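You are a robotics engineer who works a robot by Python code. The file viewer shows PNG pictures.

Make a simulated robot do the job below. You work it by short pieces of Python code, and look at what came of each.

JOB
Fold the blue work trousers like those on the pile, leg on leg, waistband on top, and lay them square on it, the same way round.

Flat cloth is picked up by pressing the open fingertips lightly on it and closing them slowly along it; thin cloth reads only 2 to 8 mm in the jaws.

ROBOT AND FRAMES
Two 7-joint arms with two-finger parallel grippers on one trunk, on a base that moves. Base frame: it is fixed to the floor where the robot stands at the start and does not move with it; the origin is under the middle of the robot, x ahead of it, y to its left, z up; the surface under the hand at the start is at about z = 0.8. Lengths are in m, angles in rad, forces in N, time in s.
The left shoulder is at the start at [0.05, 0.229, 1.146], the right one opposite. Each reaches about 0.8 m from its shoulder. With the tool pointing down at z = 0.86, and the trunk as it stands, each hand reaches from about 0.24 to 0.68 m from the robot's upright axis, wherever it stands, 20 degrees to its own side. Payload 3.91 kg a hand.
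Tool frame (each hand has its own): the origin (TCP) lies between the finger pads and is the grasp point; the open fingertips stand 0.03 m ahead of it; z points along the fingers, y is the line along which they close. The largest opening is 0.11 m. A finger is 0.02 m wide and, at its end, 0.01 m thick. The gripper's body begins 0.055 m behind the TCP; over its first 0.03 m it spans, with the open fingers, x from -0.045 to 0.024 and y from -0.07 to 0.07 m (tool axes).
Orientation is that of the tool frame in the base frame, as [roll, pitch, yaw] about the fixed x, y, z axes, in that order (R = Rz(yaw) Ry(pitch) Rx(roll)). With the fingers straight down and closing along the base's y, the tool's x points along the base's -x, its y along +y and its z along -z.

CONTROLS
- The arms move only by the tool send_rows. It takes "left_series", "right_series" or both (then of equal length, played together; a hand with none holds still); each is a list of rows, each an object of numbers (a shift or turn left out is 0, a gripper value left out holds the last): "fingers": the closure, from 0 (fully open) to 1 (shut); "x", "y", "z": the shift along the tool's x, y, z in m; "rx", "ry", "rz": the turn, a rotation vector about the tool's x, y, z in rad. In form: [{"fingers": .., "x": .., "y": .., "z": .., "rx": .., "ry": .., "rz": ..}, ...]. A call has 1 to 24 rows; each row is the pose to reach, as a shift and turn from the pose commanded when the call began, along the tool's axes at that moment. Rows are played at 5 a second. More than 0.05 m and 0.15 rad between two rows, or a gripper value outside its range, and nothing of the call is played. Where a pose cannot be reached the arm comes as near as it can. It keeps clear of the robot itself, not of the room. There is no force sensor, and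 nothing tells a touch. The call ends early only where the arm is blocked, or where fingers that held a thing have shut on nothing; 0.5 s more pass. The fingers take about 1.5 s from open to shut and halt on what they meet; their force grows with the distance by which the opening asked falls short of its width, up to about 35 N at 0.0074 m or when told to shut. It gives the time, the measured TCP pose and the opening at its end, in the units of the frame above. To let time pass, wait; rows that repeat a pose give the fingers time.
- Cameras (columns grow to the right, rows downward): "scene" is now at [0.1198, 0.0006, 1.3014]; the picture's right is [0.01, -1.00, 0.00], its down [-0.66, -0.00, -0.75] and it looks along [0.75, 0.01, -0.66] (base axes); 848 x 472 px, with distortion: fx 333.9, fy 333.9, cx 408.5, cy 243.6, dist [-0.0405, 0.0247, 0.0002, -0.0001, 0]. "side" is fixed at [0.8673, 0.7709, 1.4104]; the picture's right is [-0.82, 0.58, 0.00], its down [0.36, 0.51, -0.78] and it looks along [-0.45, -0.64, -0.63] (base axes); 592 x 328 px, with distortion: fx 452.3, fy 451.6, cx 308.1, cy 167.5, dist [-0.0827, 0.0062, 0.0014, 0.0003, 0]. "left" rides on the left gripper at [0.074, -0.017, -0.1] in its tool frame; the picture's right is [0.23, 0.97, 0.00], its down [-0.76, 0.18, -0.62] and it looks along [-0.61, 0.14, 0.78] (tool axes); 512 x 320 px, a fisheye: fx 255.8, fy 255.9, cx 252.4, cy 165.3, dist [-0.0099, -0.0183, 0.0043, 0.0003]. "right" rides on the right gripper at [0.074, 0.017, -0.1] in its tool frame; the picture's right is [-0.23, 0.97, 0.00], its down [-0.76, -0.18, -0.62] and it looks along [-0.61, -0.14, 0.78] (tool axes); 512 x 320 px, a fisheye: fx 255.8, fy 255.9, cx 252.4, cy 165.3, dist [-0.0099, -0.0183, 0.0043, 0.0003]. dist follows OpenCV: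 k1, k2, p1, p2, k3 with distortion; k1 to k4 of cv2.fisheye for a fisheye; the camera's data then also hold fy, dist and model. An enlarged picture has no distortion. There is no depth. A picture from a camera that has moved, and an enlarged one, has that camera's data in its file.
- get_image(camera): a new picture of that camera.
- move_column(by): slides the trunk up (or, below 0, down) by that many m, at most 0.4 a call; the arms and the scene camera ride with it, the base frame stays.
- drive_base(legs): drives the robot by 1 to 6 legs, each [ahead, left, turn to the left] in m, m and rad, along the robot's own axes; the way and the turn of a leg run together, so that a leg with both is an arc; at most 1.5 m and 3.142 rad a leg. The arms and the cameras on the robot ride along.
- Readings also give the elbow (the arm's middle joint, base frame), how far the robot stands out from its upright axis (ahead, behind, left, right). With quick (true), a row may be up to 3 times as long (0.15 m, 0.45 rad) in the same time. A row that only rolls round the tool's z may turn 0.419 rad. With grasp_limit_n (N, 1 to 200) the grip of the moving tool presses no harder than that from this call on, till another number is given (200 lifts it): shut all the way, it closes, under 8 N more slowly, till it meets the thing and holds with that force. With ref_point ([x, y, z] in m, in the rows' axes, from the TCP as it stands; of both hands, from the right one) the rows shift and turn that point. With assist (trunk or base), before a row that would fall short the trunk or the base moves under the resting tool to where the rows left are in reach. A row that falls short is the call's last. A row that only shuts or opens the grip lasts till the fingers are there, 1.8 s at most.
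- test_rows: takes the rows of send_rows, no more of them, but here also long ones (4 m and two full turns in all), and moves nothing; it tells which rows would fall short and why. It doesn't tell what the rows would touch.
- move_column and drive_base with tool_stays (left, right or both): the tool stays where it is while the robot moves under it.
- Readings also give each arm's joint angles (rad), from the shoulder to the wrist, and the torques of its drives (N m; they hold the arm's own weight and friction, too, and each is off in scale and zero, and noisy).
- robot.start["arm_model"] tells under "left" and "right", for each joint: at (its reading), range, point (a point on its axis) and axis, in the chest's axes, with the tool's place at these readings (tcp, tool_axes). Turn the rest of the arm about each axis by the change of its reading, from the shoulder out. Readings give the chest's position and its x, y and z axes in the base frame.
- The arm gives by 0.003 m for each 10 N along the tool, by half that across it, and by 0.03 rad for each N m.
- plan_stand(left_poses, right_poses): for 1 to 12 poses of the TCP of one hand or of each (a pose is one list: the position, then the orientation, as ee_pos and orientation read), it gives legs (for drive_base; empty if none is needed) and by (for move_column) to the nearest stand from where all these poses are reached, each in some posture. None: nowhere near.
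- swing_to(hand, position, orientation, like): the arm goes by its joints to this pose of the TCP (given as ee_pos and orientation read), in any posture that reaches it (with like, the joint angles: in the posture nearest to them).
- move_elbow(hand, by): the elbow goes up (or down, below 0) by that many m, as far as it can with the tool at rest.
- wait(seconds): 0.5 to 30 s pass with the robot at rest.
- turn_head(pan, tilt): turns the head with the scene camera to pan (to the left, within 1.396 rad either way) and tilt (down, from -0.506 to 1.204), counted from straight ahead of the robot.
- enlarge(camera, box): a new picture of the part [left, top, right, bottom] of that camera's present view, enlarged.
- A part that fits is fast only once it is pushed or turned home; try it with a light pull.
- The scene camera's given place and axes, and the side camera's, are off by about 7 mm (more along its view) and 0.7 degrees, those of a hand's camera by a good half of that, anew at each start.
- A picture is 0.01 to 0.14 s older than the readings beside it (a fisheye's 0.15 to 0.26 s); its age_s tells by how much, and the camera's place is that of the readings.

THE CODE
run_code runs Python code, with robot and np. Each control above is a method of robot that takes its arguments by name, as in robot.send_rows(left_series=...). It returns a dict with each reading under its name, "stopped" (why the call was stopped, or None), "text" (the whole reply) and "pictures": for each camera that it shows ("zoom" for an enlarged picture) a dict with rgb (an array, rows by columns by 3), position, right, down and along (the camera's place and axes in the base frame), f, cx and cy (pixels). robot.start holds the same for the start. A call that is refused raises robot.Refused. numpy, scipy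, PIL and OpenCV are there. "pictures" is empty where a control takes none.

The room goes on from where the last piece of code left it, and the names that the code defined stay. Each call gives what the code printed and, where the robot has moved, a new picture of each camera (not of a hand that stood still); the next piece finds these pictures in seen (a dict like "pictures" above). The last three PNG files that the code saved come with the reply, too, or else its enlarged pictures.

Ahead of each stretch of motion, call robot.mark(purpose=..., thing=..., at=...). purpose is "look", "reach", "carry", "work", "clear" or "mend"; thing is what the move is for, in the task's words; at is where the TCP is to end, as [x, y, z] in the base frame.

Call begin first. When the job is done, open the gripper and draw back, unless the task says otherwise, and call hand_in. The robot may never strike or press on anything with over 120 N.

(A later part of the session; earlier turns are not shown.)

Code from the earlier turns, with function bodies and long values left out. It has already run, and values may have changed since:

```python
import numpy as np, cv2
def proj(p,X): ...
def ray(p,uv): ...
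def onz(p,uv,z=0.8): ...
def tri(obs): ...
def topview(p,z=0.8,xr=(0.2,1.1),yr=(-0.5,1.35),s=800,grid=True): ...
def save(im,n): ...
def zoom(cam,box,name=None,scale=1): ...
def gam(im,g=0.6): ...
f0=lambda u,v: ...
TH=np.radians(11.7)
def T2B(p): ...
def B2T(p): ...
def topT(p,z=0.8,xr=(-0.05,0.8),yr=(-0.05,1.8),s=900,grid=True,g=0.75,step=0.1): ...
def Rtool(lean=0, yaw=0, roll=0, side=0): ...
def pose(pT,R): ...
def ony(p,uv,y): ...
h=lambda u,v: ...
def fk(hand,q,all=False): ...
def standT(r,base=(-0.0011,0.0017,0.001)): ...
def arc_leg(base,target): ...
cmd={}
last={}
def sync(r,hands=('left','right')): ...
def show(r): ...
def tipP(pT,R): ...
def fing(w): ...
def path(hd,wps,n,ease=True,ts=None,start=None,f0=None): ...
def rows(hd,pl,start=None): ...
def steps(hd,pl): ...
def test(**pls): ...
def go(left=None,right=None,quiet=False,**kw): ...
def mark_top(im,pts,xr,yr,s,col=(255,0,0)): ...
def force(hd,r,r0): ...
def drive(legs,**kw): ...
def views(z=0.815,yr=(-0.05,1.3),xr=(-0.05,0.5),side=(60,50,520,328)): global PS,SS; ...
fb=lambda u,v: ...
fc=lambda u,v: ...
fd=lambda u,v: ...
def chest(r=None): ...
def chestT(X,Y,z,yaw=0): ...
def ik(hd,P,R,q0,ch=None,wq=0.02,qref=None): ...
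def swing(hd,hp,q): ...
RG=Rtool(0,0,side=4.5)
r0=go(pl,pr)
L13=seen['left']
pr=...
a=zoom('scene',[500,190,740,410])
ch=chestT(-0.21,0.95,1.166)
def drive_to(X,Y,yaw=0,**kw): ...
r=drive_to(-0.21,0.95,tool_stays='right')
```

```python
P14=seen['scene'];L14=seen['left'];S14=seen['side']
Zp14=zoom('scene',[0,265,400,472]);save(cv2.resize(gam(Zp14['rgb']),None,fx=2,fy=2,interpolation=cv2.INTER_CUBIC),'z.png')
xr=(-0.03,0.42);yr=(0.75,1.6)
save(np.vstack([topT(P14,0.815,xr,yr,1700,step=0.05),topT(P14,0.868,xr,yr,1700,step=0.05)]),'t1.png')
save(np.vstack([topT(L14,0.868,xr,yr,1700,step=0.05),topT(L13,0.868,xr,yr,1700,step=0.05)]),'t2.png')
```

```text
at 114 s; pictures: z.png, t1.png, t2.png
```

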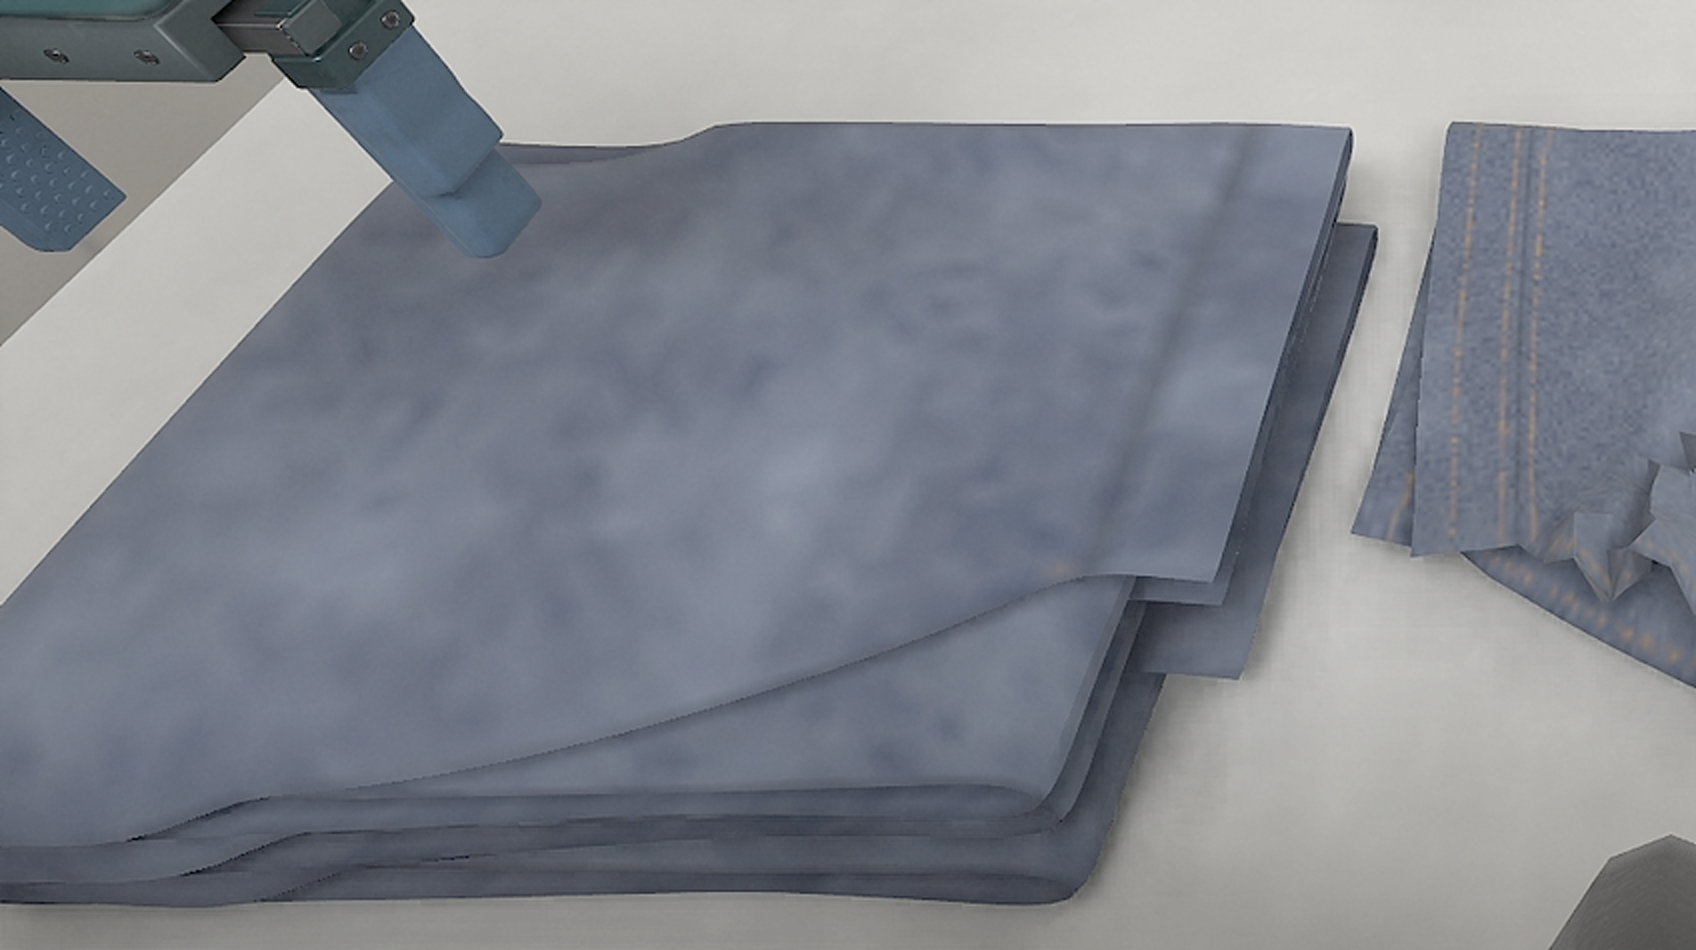

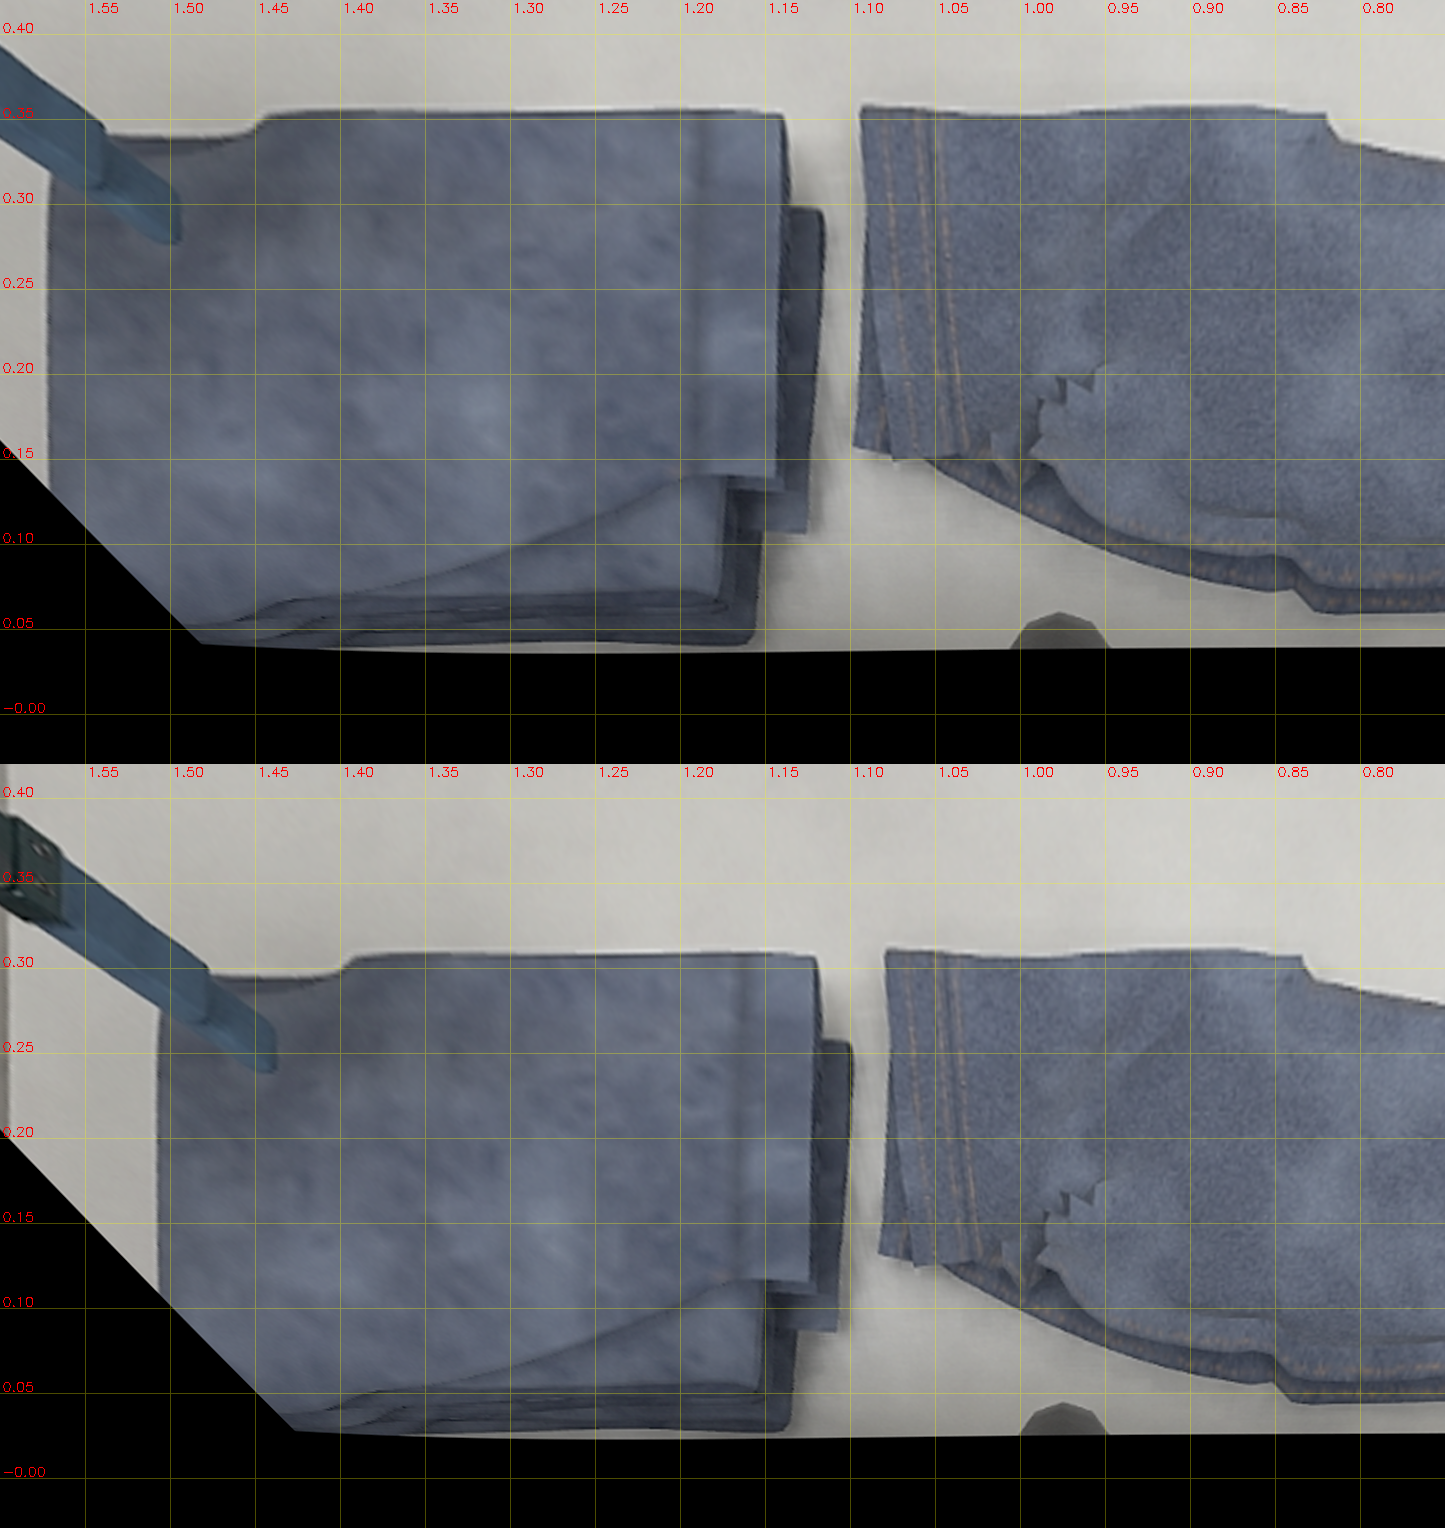

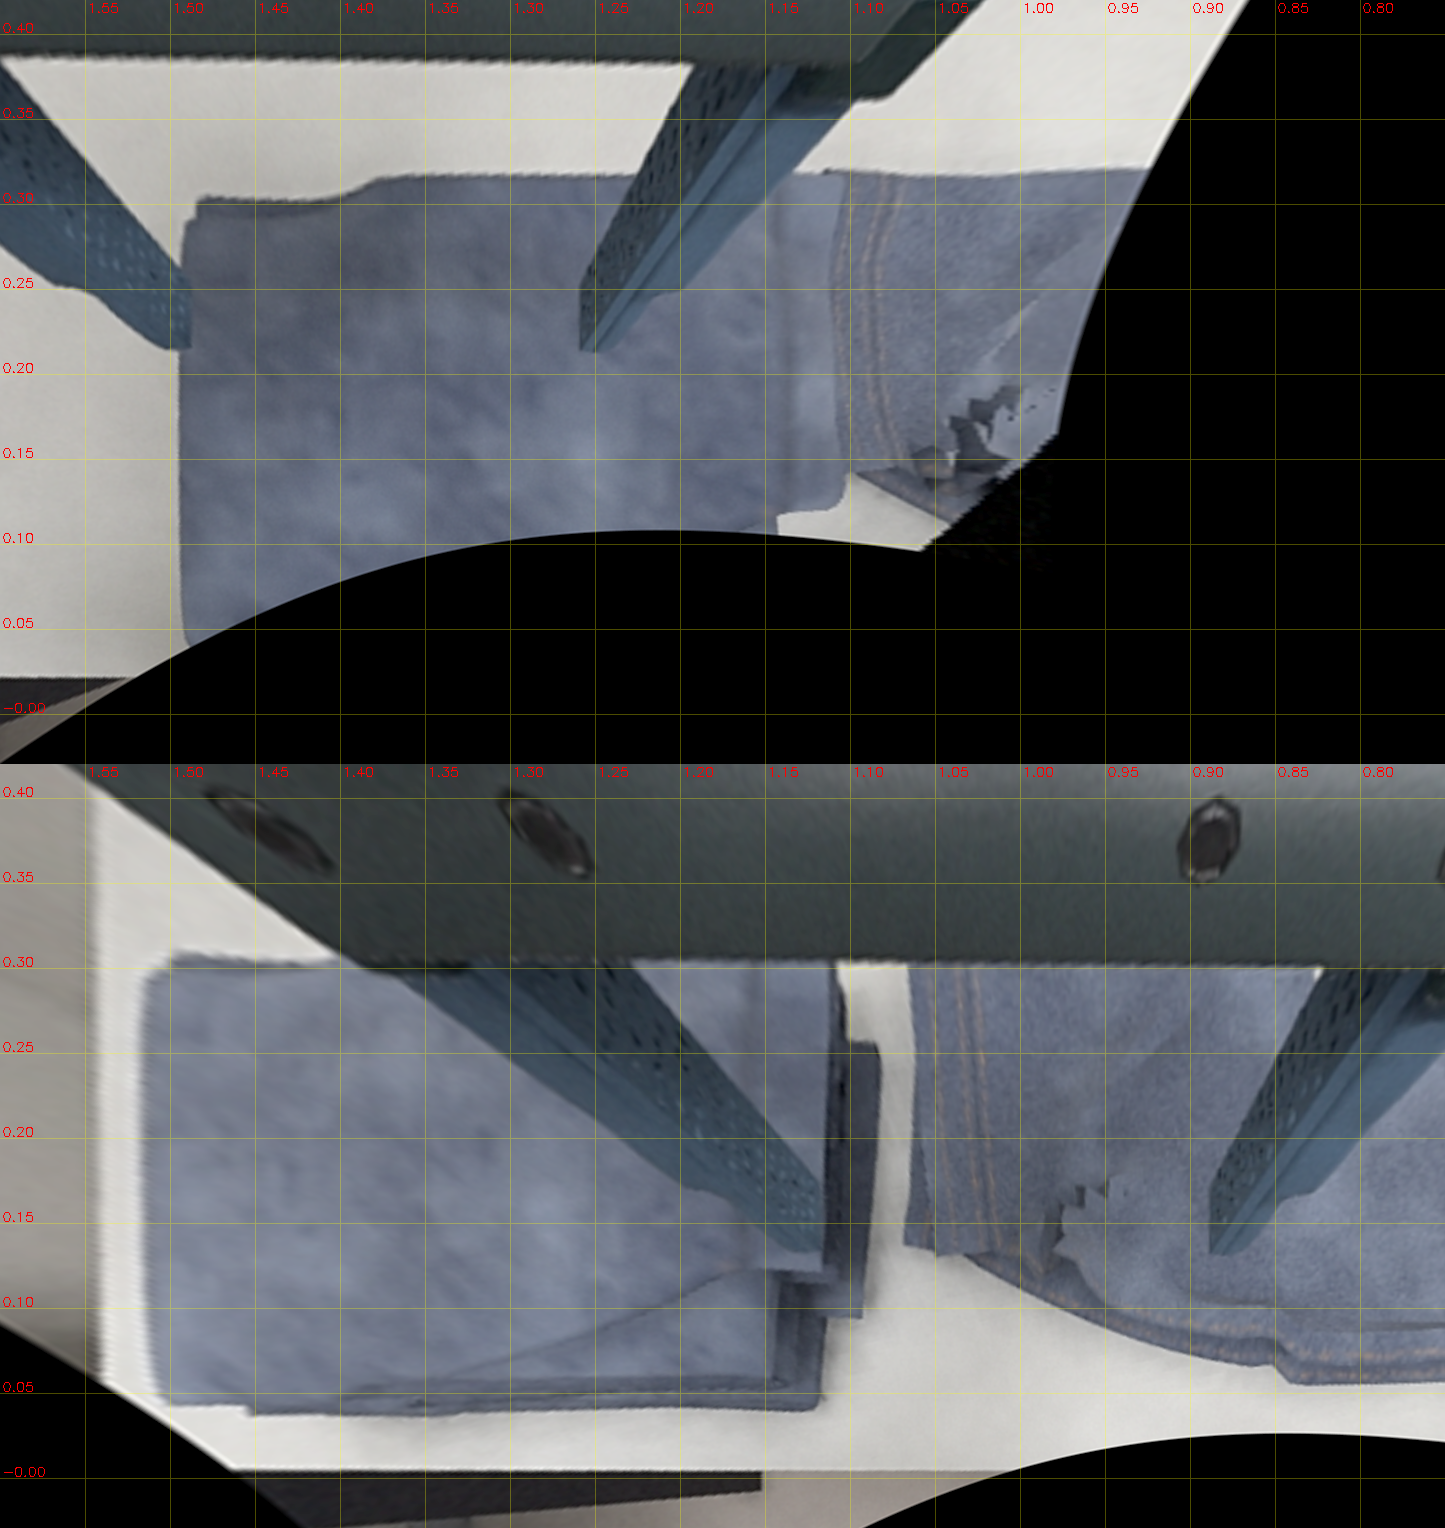

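```python
print(B2T(onz(S14,[(220,142),(141,178)],0.815)).round(3))
robot.mark(purpose="work",thing="fold the leg ends over toward the waist",at=list(map(float,tipP([0.175,0.53,0.848],Rtool(side=-55))[0])))
pr=path('right',[(*tipP([0.175,0.37,0.992],Rtool(side=-18)),1),(*tipP([0.175,0.445,0.94],Rtool(side=-36)),1),(*tipP([0.175,0.50,0.882],Rtool(side=-50)),1),(*tipP([0.175,0.525,0.85],Rtool(side=-55)),1)],15)
t=test(right=pr)
assert 'every row' in t['text']
r=go(right=pr)
def views2(z=0.82,xr=(0.0,0.4),yr=(0.22,0.9),side=(120,100,430,328)):
    global PS,SS
    PS=robot.get_image(camera='scene')['pictures']['scene'];SS=zoom('side',list(side))
    save(np.vstack([topT(PS,z,yr=yr,s=1900,xr=xr,step=0.05),topT(SS,z,yr=yr,s=1900,xr=xr,step=0.05)]),'t1.png')
    save(cv2.resize(gam(SS['rgb']),None,fx=2.4,fy=2.4,interpolation=cv2.INTER_CUBIC),'z.png')
views2()
```

```text
[[0.083 0.328 0.815]
 [0.275 0.309 0.815]]
{'right': (np.float64(0.0295), 0.083)}
every row is in reach
t 117.8 stopped None base T [-0.205  0.957] 0.33 chest z 1.1658
  left tcp [0.1614 1.3601 1.0299] tip [0.1614 1.3602 0.9999] w 0.11 elbow [-0.104  1.49   1.166] q [1.473, 1.449, -1.286, 1.979, 1.63, -1.747, 0.525] tau [6.75, 0.02, 5.46, -0.19, 0.02, -0.01, 0.02]
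  right tcp [0.1747 0.5492 0.8671] tip [0.1748 0.5246 0.8499] w 0.0084 elbow [0.02  0.478 1.1  ] q [1.23, 0.998, -1.798, 1.93, 0.717, -2.011, 1.025] tau [10.08, 2.08, 5.67, 2.11, -0.39, -0.82, 0.09]
  err right [-0.3 -0.4 -0.1] rot [-0.001 -0.002 -0.006]
at 118 s; pictures: scene, right, side, t1.png, z.png
```

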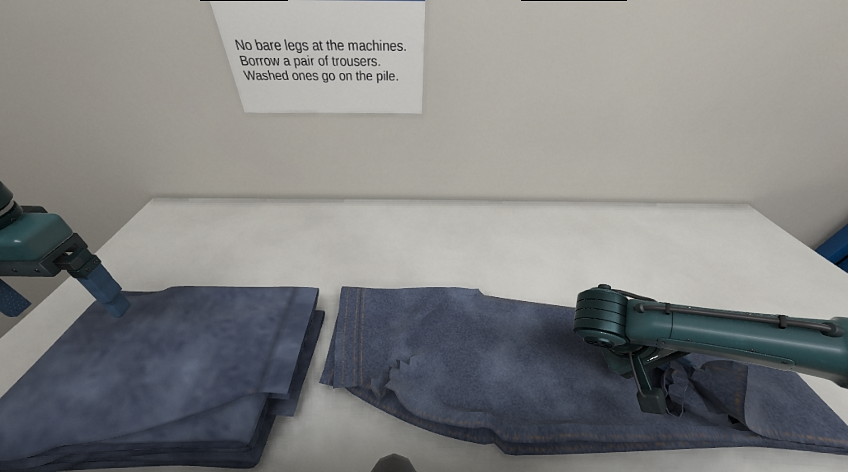

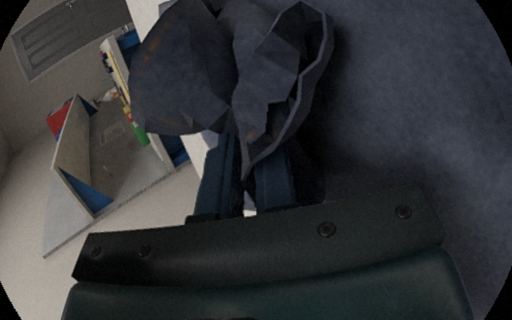

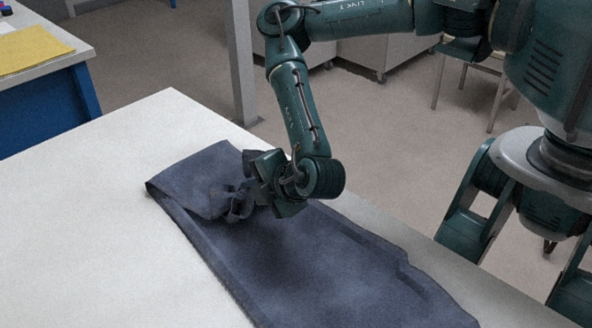

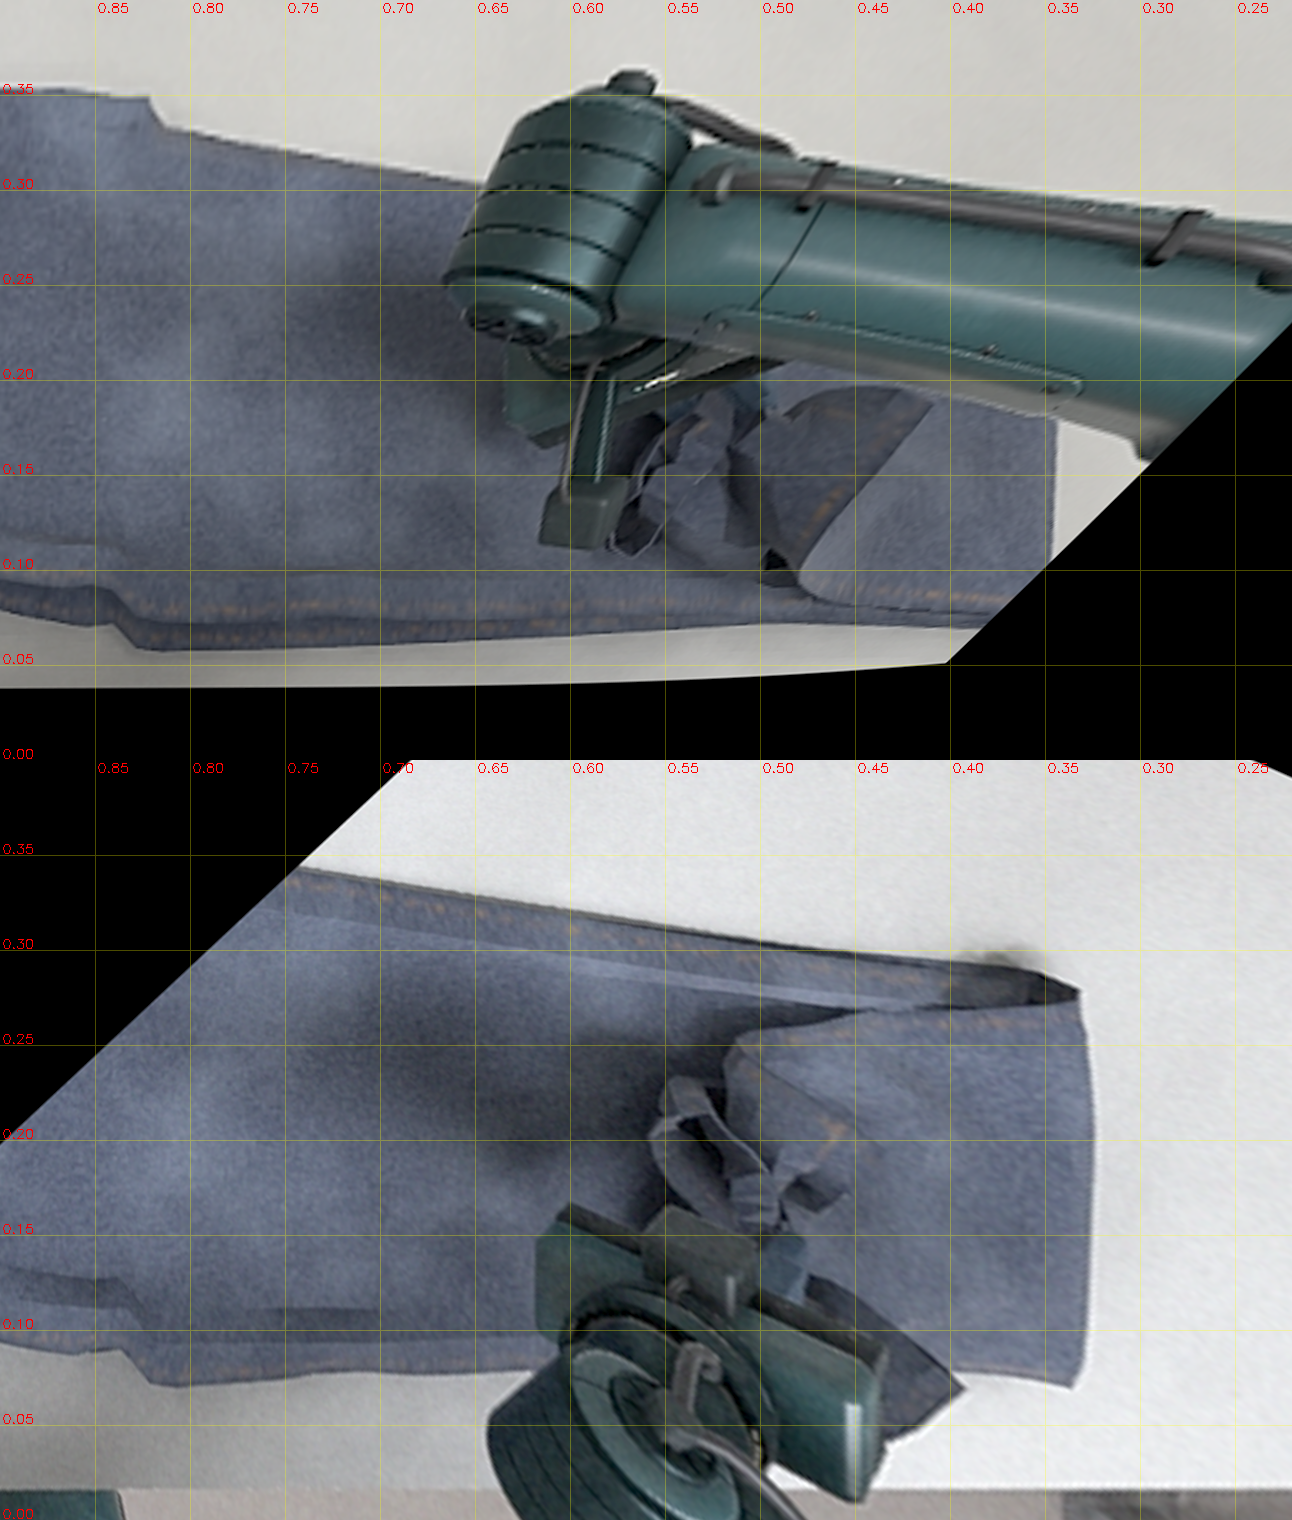

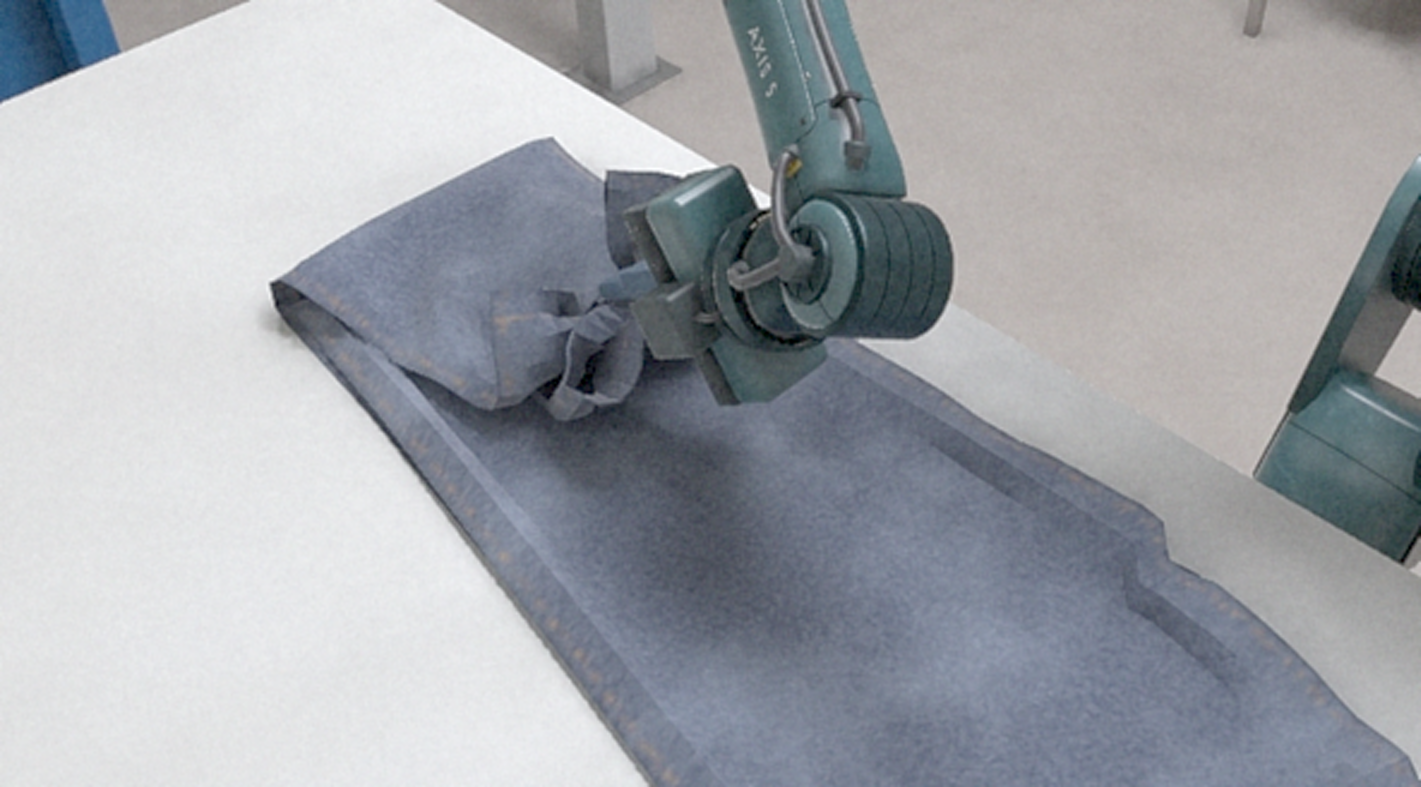

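```python
robot.mark(purpose="clear",thing="hems of both trouser legs",at=list(map(float,tipP([0.19,0.72,0.96],Rtool(side=-20))[0])))
f=fing(0.04)
pr=[(cmd['right'][0],cmd['right'][1],f)]
pr+=path('right',[(*tipP([0.175,0.57,0.853],Rtool(side=-48)),f),(*tipP([0.178,0.63,0.868],Rtool(side=-38)),f),(*tipP([0.20,0.74,0.95],Rtool(side=-20)),f)],12,start=pr[-1],f0=f)
t=test(right=pr)
assert 'every row' in t['text']
r=go(right=pr)
views2()
```

```text
{'right': (np.float64(0.0251), 0.073)}
every row is in reach
t 121.5 stopped None base T [-0.205  0.957] 0.33 chest z 1.1665
  left tcp [0.1613 1.3602 1.0297] tip [0.1613 1.3603 0.9997] w 0.11 elbow [-0.104  1.49   1.166] q [1.464, 1.449, -1.279, 1.979, 1.628, -1.747, 0.525] tau [6.97, 0.68, 5.51, -0.14, 0.03, -0.01, 0.01]
  right tcp [0.1993 0.7502 0.9779] tip [0.1993 0.7399 0.9497] w 0.0403 elbow [0.091 0.537 1.192] q [1.689, 0.728, -1.745, 1.993, 1.508, -1.782, 1.26] tau [12.63, -0.67, 6.21, -0.88, -0.07, -0.47, 0.04]
  err right [-0.7 -0.1 -0.3] rot [-0. -0. -0.]
at 122 s; pictures: scene, right, side, t1.png, z.png
```

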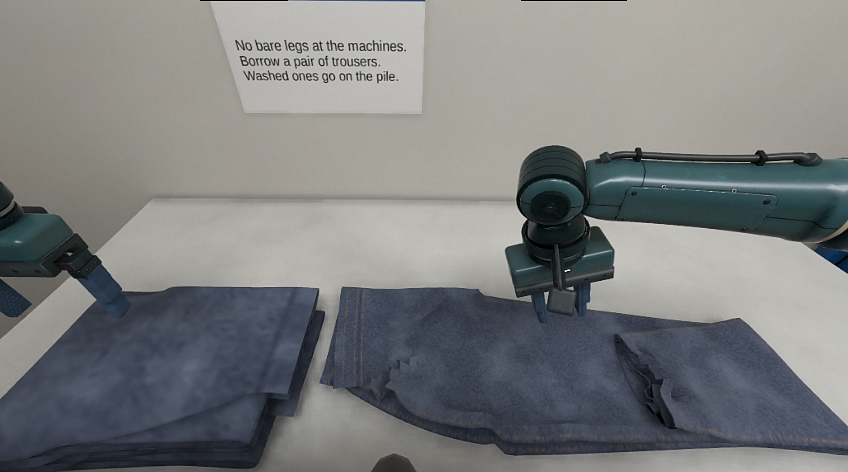

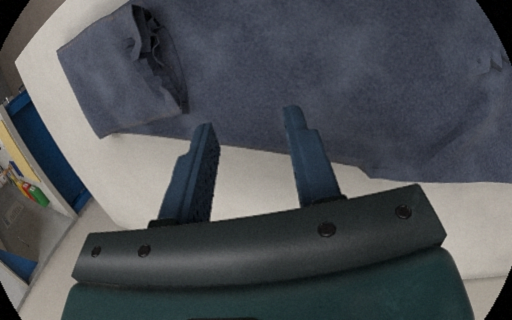

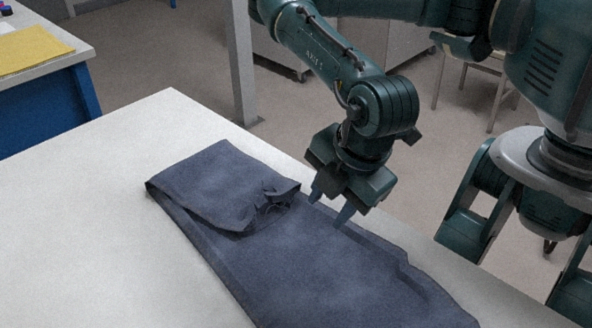

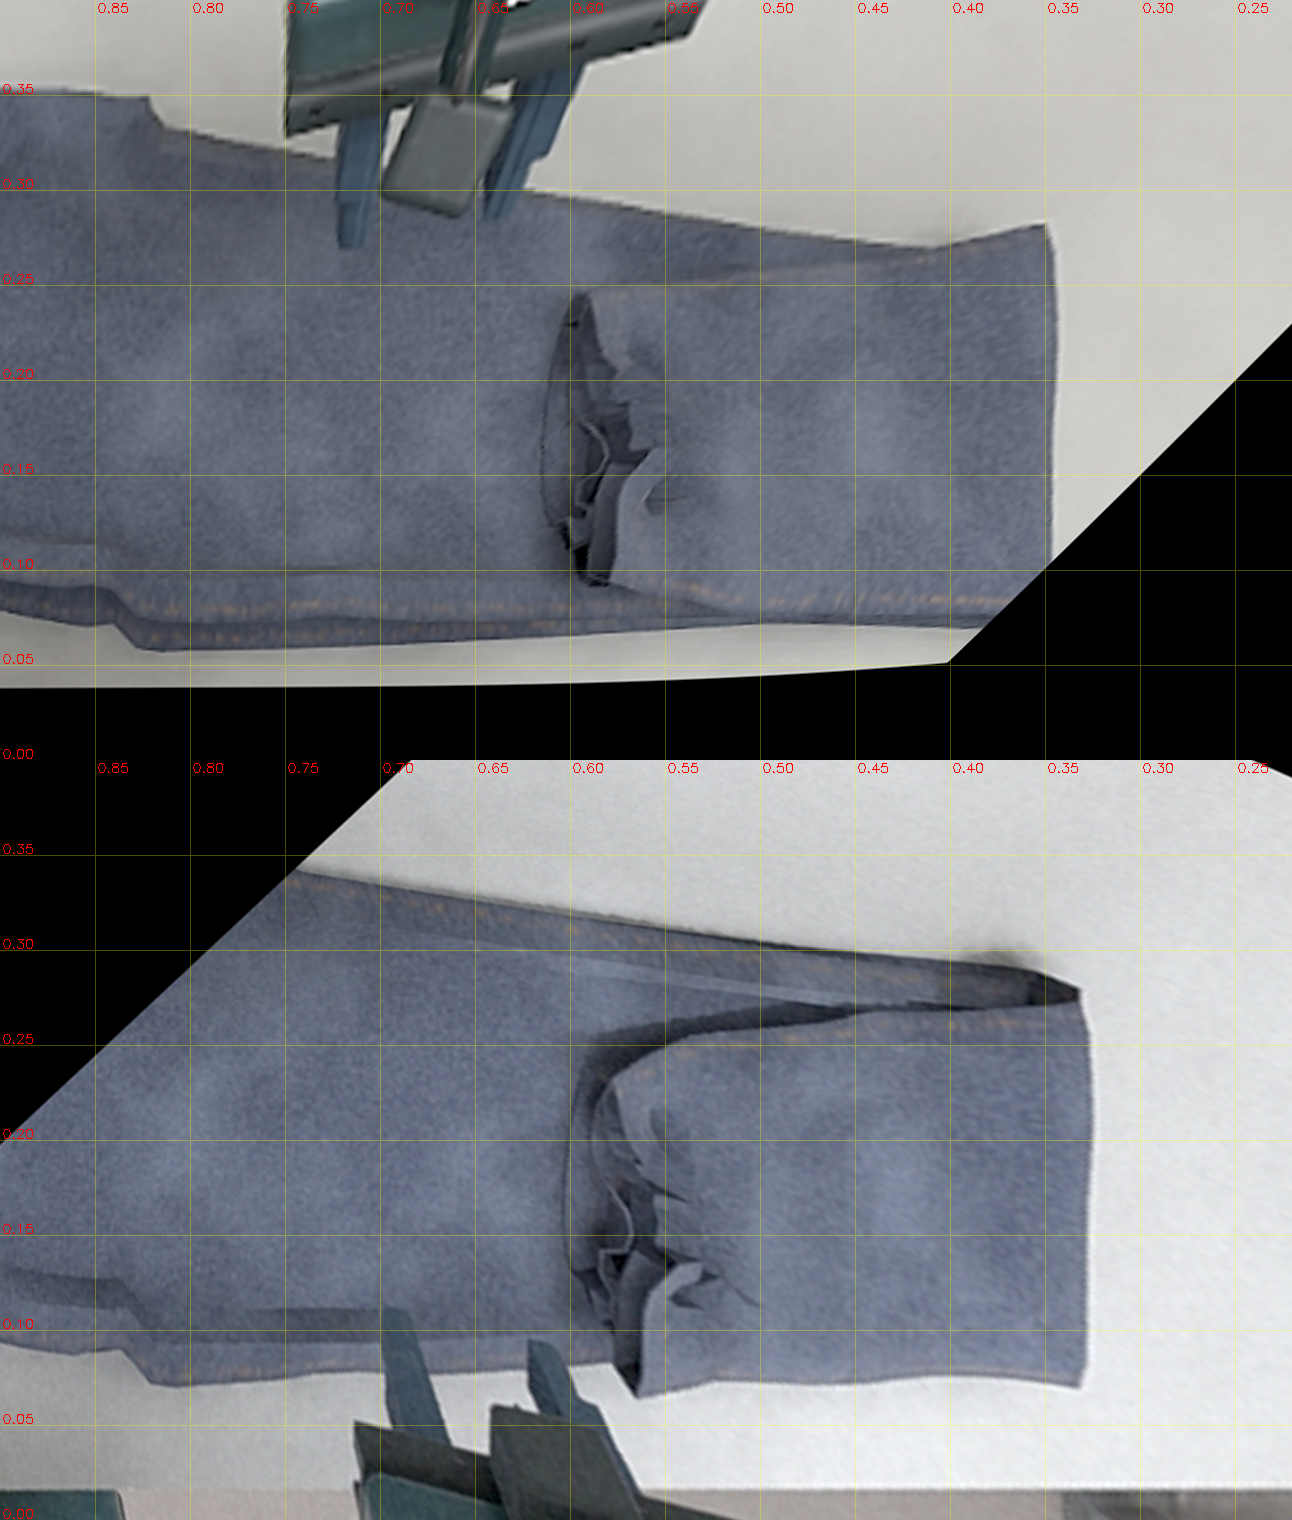

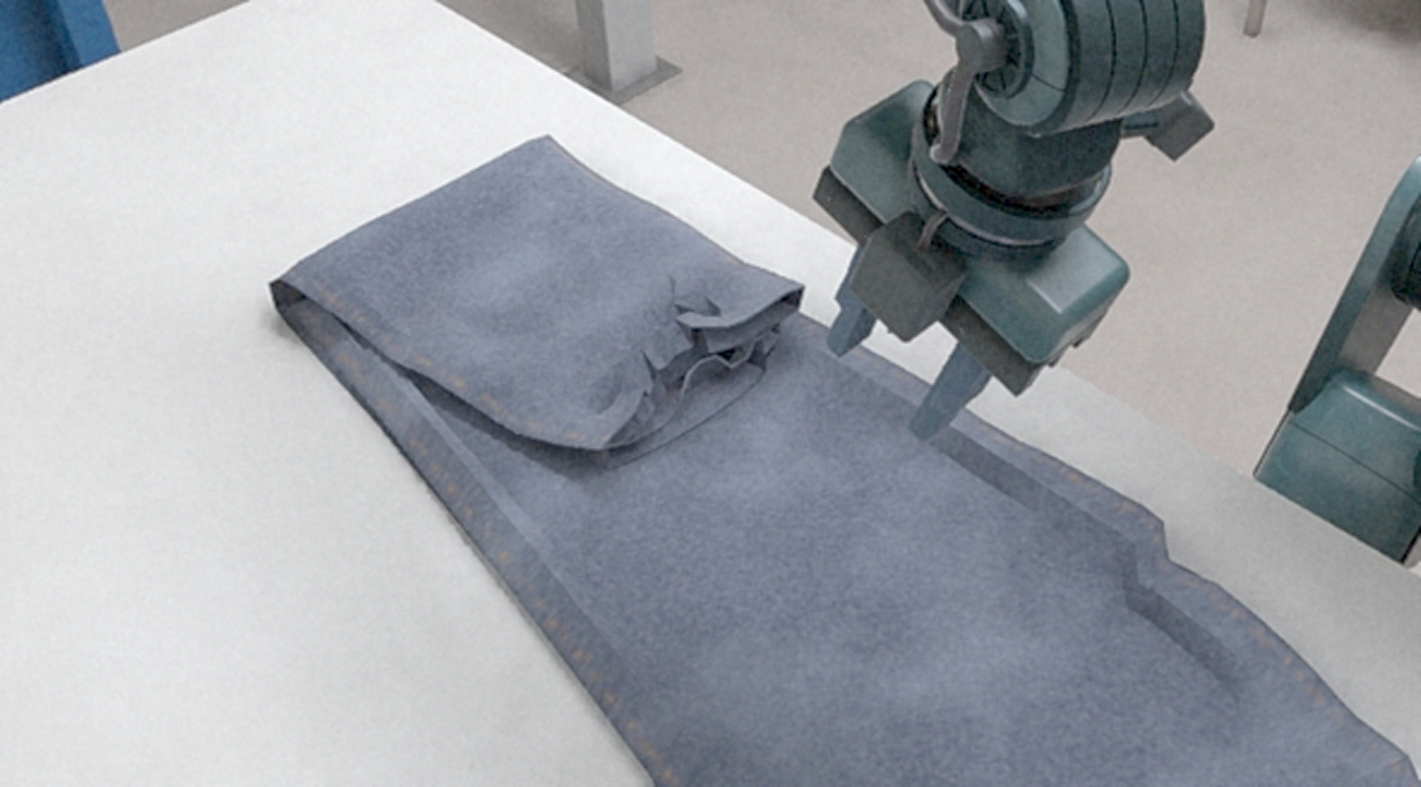

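```python
P15=PS
RW=Rtool(side=-5)
robot.mark(purpose="reach",thing="waistband of the trousers",at=list(map(float,tipP([0.245,1.062,0.803],RW)[0])))
pr=path('right',[(*tipP([0.235,0.97,0.94],Rtool(side=-8)),fing(0.055)),(*tipP([0.245,1.056,0.885],RW),fing(0.058))],12)
t=test(right=pr+path('right',[(*tipP([0.245,1.062,0.80],RW),None)],3,start=pr[-1]))
assert 'every row' in t['text']
r=go(right=pr)
R16=robot.get_image(camera='right')['pictures']['right']
Zr16=zoom('right',[150,0,430,200]);save(cv2.resize(gam(Zr16['rgb'])[::-1,::-1],None,fx=2,fy=2,interpolation=cv2.INTER_CUBIC),'z.png')
xr=(0.12,0.38);yr=(0.95,1.2)
save(np.hstack([topT(Zr16,0.806,xr,yr,3200,step=0.02),topT(Zr16,0.862,xr,yr,3200,step=0.02)]),'t1.png')
```

```text
{'right': (np.float64(0.0362), 0.033)}
every row is in reach
t 124.4 stopped None base T [-0.205  0.957] 0.33 chest z 1.1646
  left tcp [0.1613 1.3601 1.0298] tip [0.1613 1.3602 0.9998] w 0.11 elbow [-0.104  1.49   1.165] q [1.468, 1.447, -1.276, 1.977, 1.63, -1.752, 0.525] tau [6.65, 0.66, 5.53, -0.29, 0.04, 0.05, 0.01]
  right tcp [0.2441 1.0581 0.9149] tip [0.2443 1.0554 0.885 ] w 0.0584 elbow [0.148 0.792 1.138] q [1.489, -0.14, -1.669, 1.155, 1.504, -1.545, 1.314] tau [15.01, -1.19, 6.26, 0.73, -0.07, 0.04, 0.15]
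  err right [-0.9 -0.5  0. ] rot [ 0.001 -0.004  0.002]
at 124 s; pictures: scene, right, side, z.png, t1.png
```

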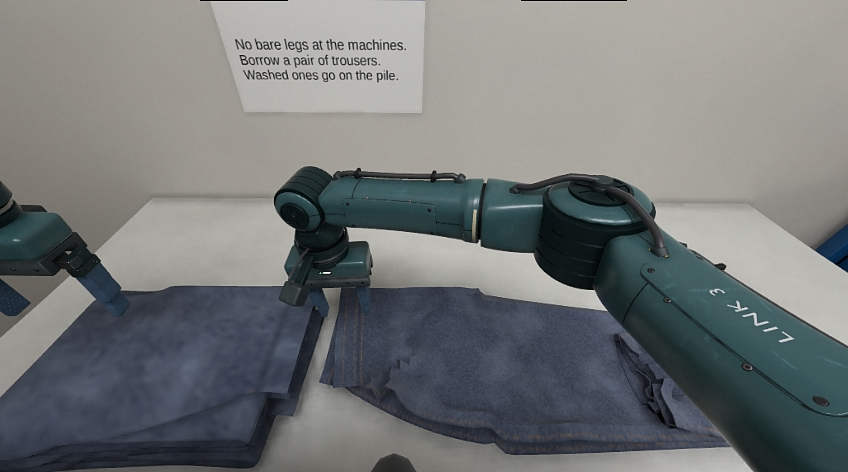

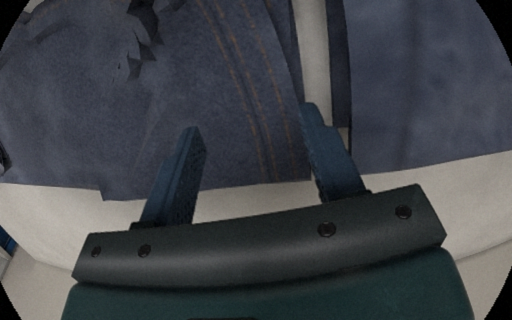

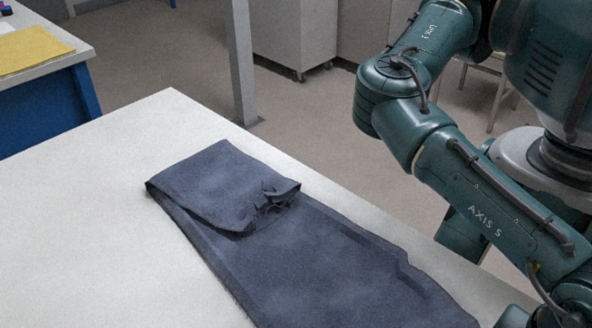

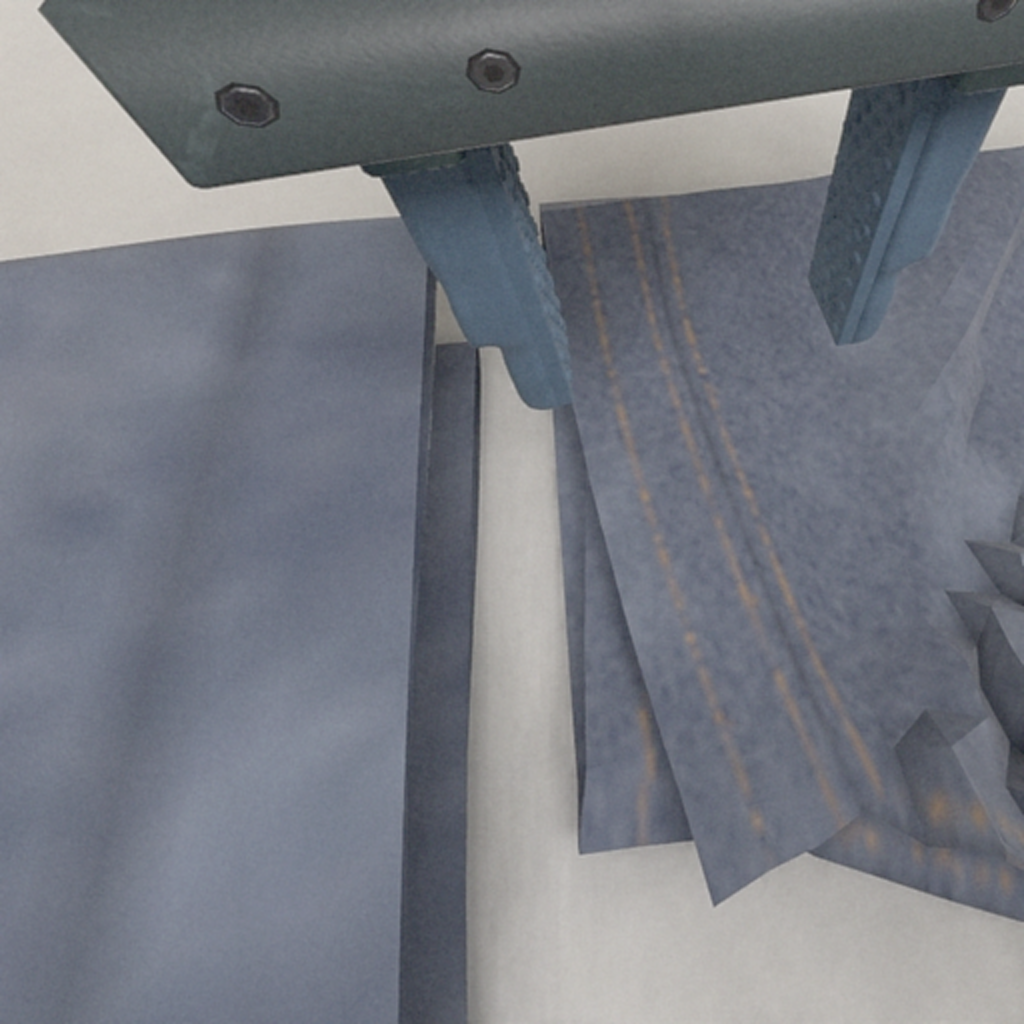

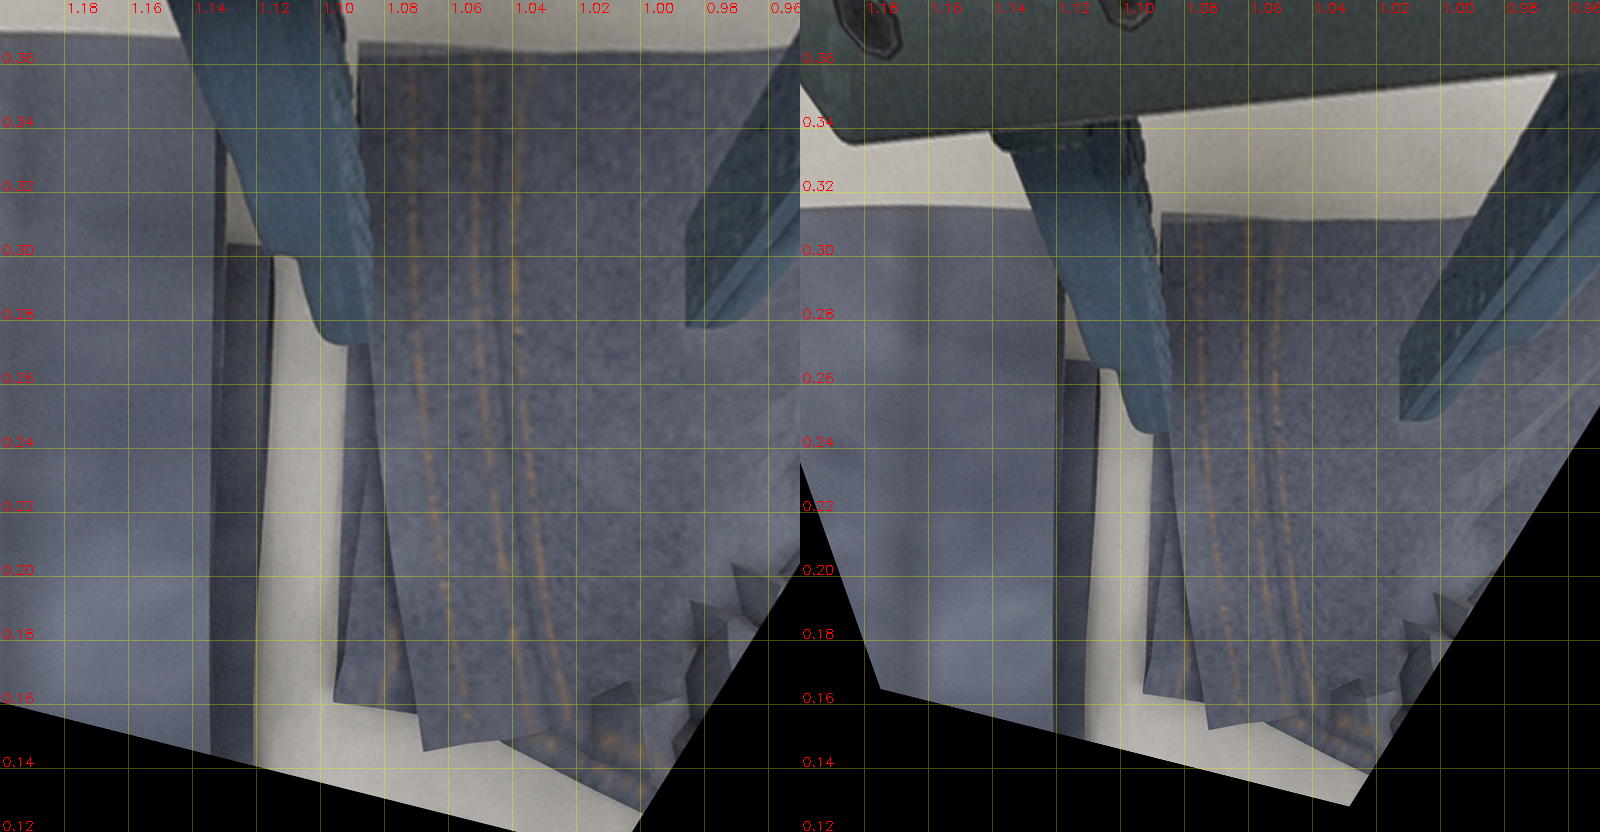

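```python
pr=path('right',[(*tipP([0.245,1.064,0.85],RW),None),(*tipP([0.245,1.0648,0.808],RW),None)],7)
r0=go(right=pr)
r=go(right=path('right',[(*tipP([0.245,1.0648,0.800],RW),None)],2))
print(force('right',r,r0))
a=zoom('right',[130,0,430,200]);save(cv2.resize(gam(a['rgb'])[::-1,::-1],None,fx=2,fy=2,interpolation=cv2.INTER_CUBIC),'z.png')
```

```text
t 126.2 stopped None base T [-0.205  0.957] 0.33 chest z 1.1667
  left tcp [0.1613 1.3602 1.0298] tip [0.1613 1.3603 0.9998] w 0.11 elbow [-0.104  1.49   1.166] q [1.464, 1.449, -1.279, 1.979, 1.628, -1.745, 0.525] tau [6.86, 0.55, 5.48, -0.3, 0.05, 0.01, 0.02]
  right tcp [0.2444 1.0671 0.8384] tip [0.2445 1.0645 0.8085] w 0.0584 elbow [0.135 0.812 1.098] q [1.351, -0.206, -1.756, 1.014, 1.426, -1.424, 1.271] tau [14.28, -2.79, 5.19, 0.53, -0.04, 0.01, 0.02]
  err right [-0.6 -0.3  0.5] rot [ 0.    -0.006  0.002]
t 127.6 stopped None base T [-0.205  0.957] 0.33 chest z 1.1669
  left tcp [0.1608 1.3598 1.0299] tip [0.1609 1.36   0.9999] w 0.11 elbow [-0.104  1.49   1.166] q [1.463, 1.449, -1.279, 1.979, 1.628, -1.745, 0.525] tau [7.18, 0.54, 5.43, -0.23, 0.03, -0.03, 0.03]
  right tcp [0.2443 1.0679 0.8341] tip [0.2445 1.0654 0.8042] w 0.0575 elbow [0.135 0.813 1.095] q [1.34, -0.209, -1.754, 1.002, 1.419, -1.415, 1.264] tau [10.41, -1.62, 3.54, 0.52, -0.01, 0.23, 0.11]
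  err right [-0.7  0.5  4.2] rot [-0.003 -0.005  0.002]
[-0.2 -0.3 -8.9]
at 128 s; pictures: scene, right, side, z.png
```

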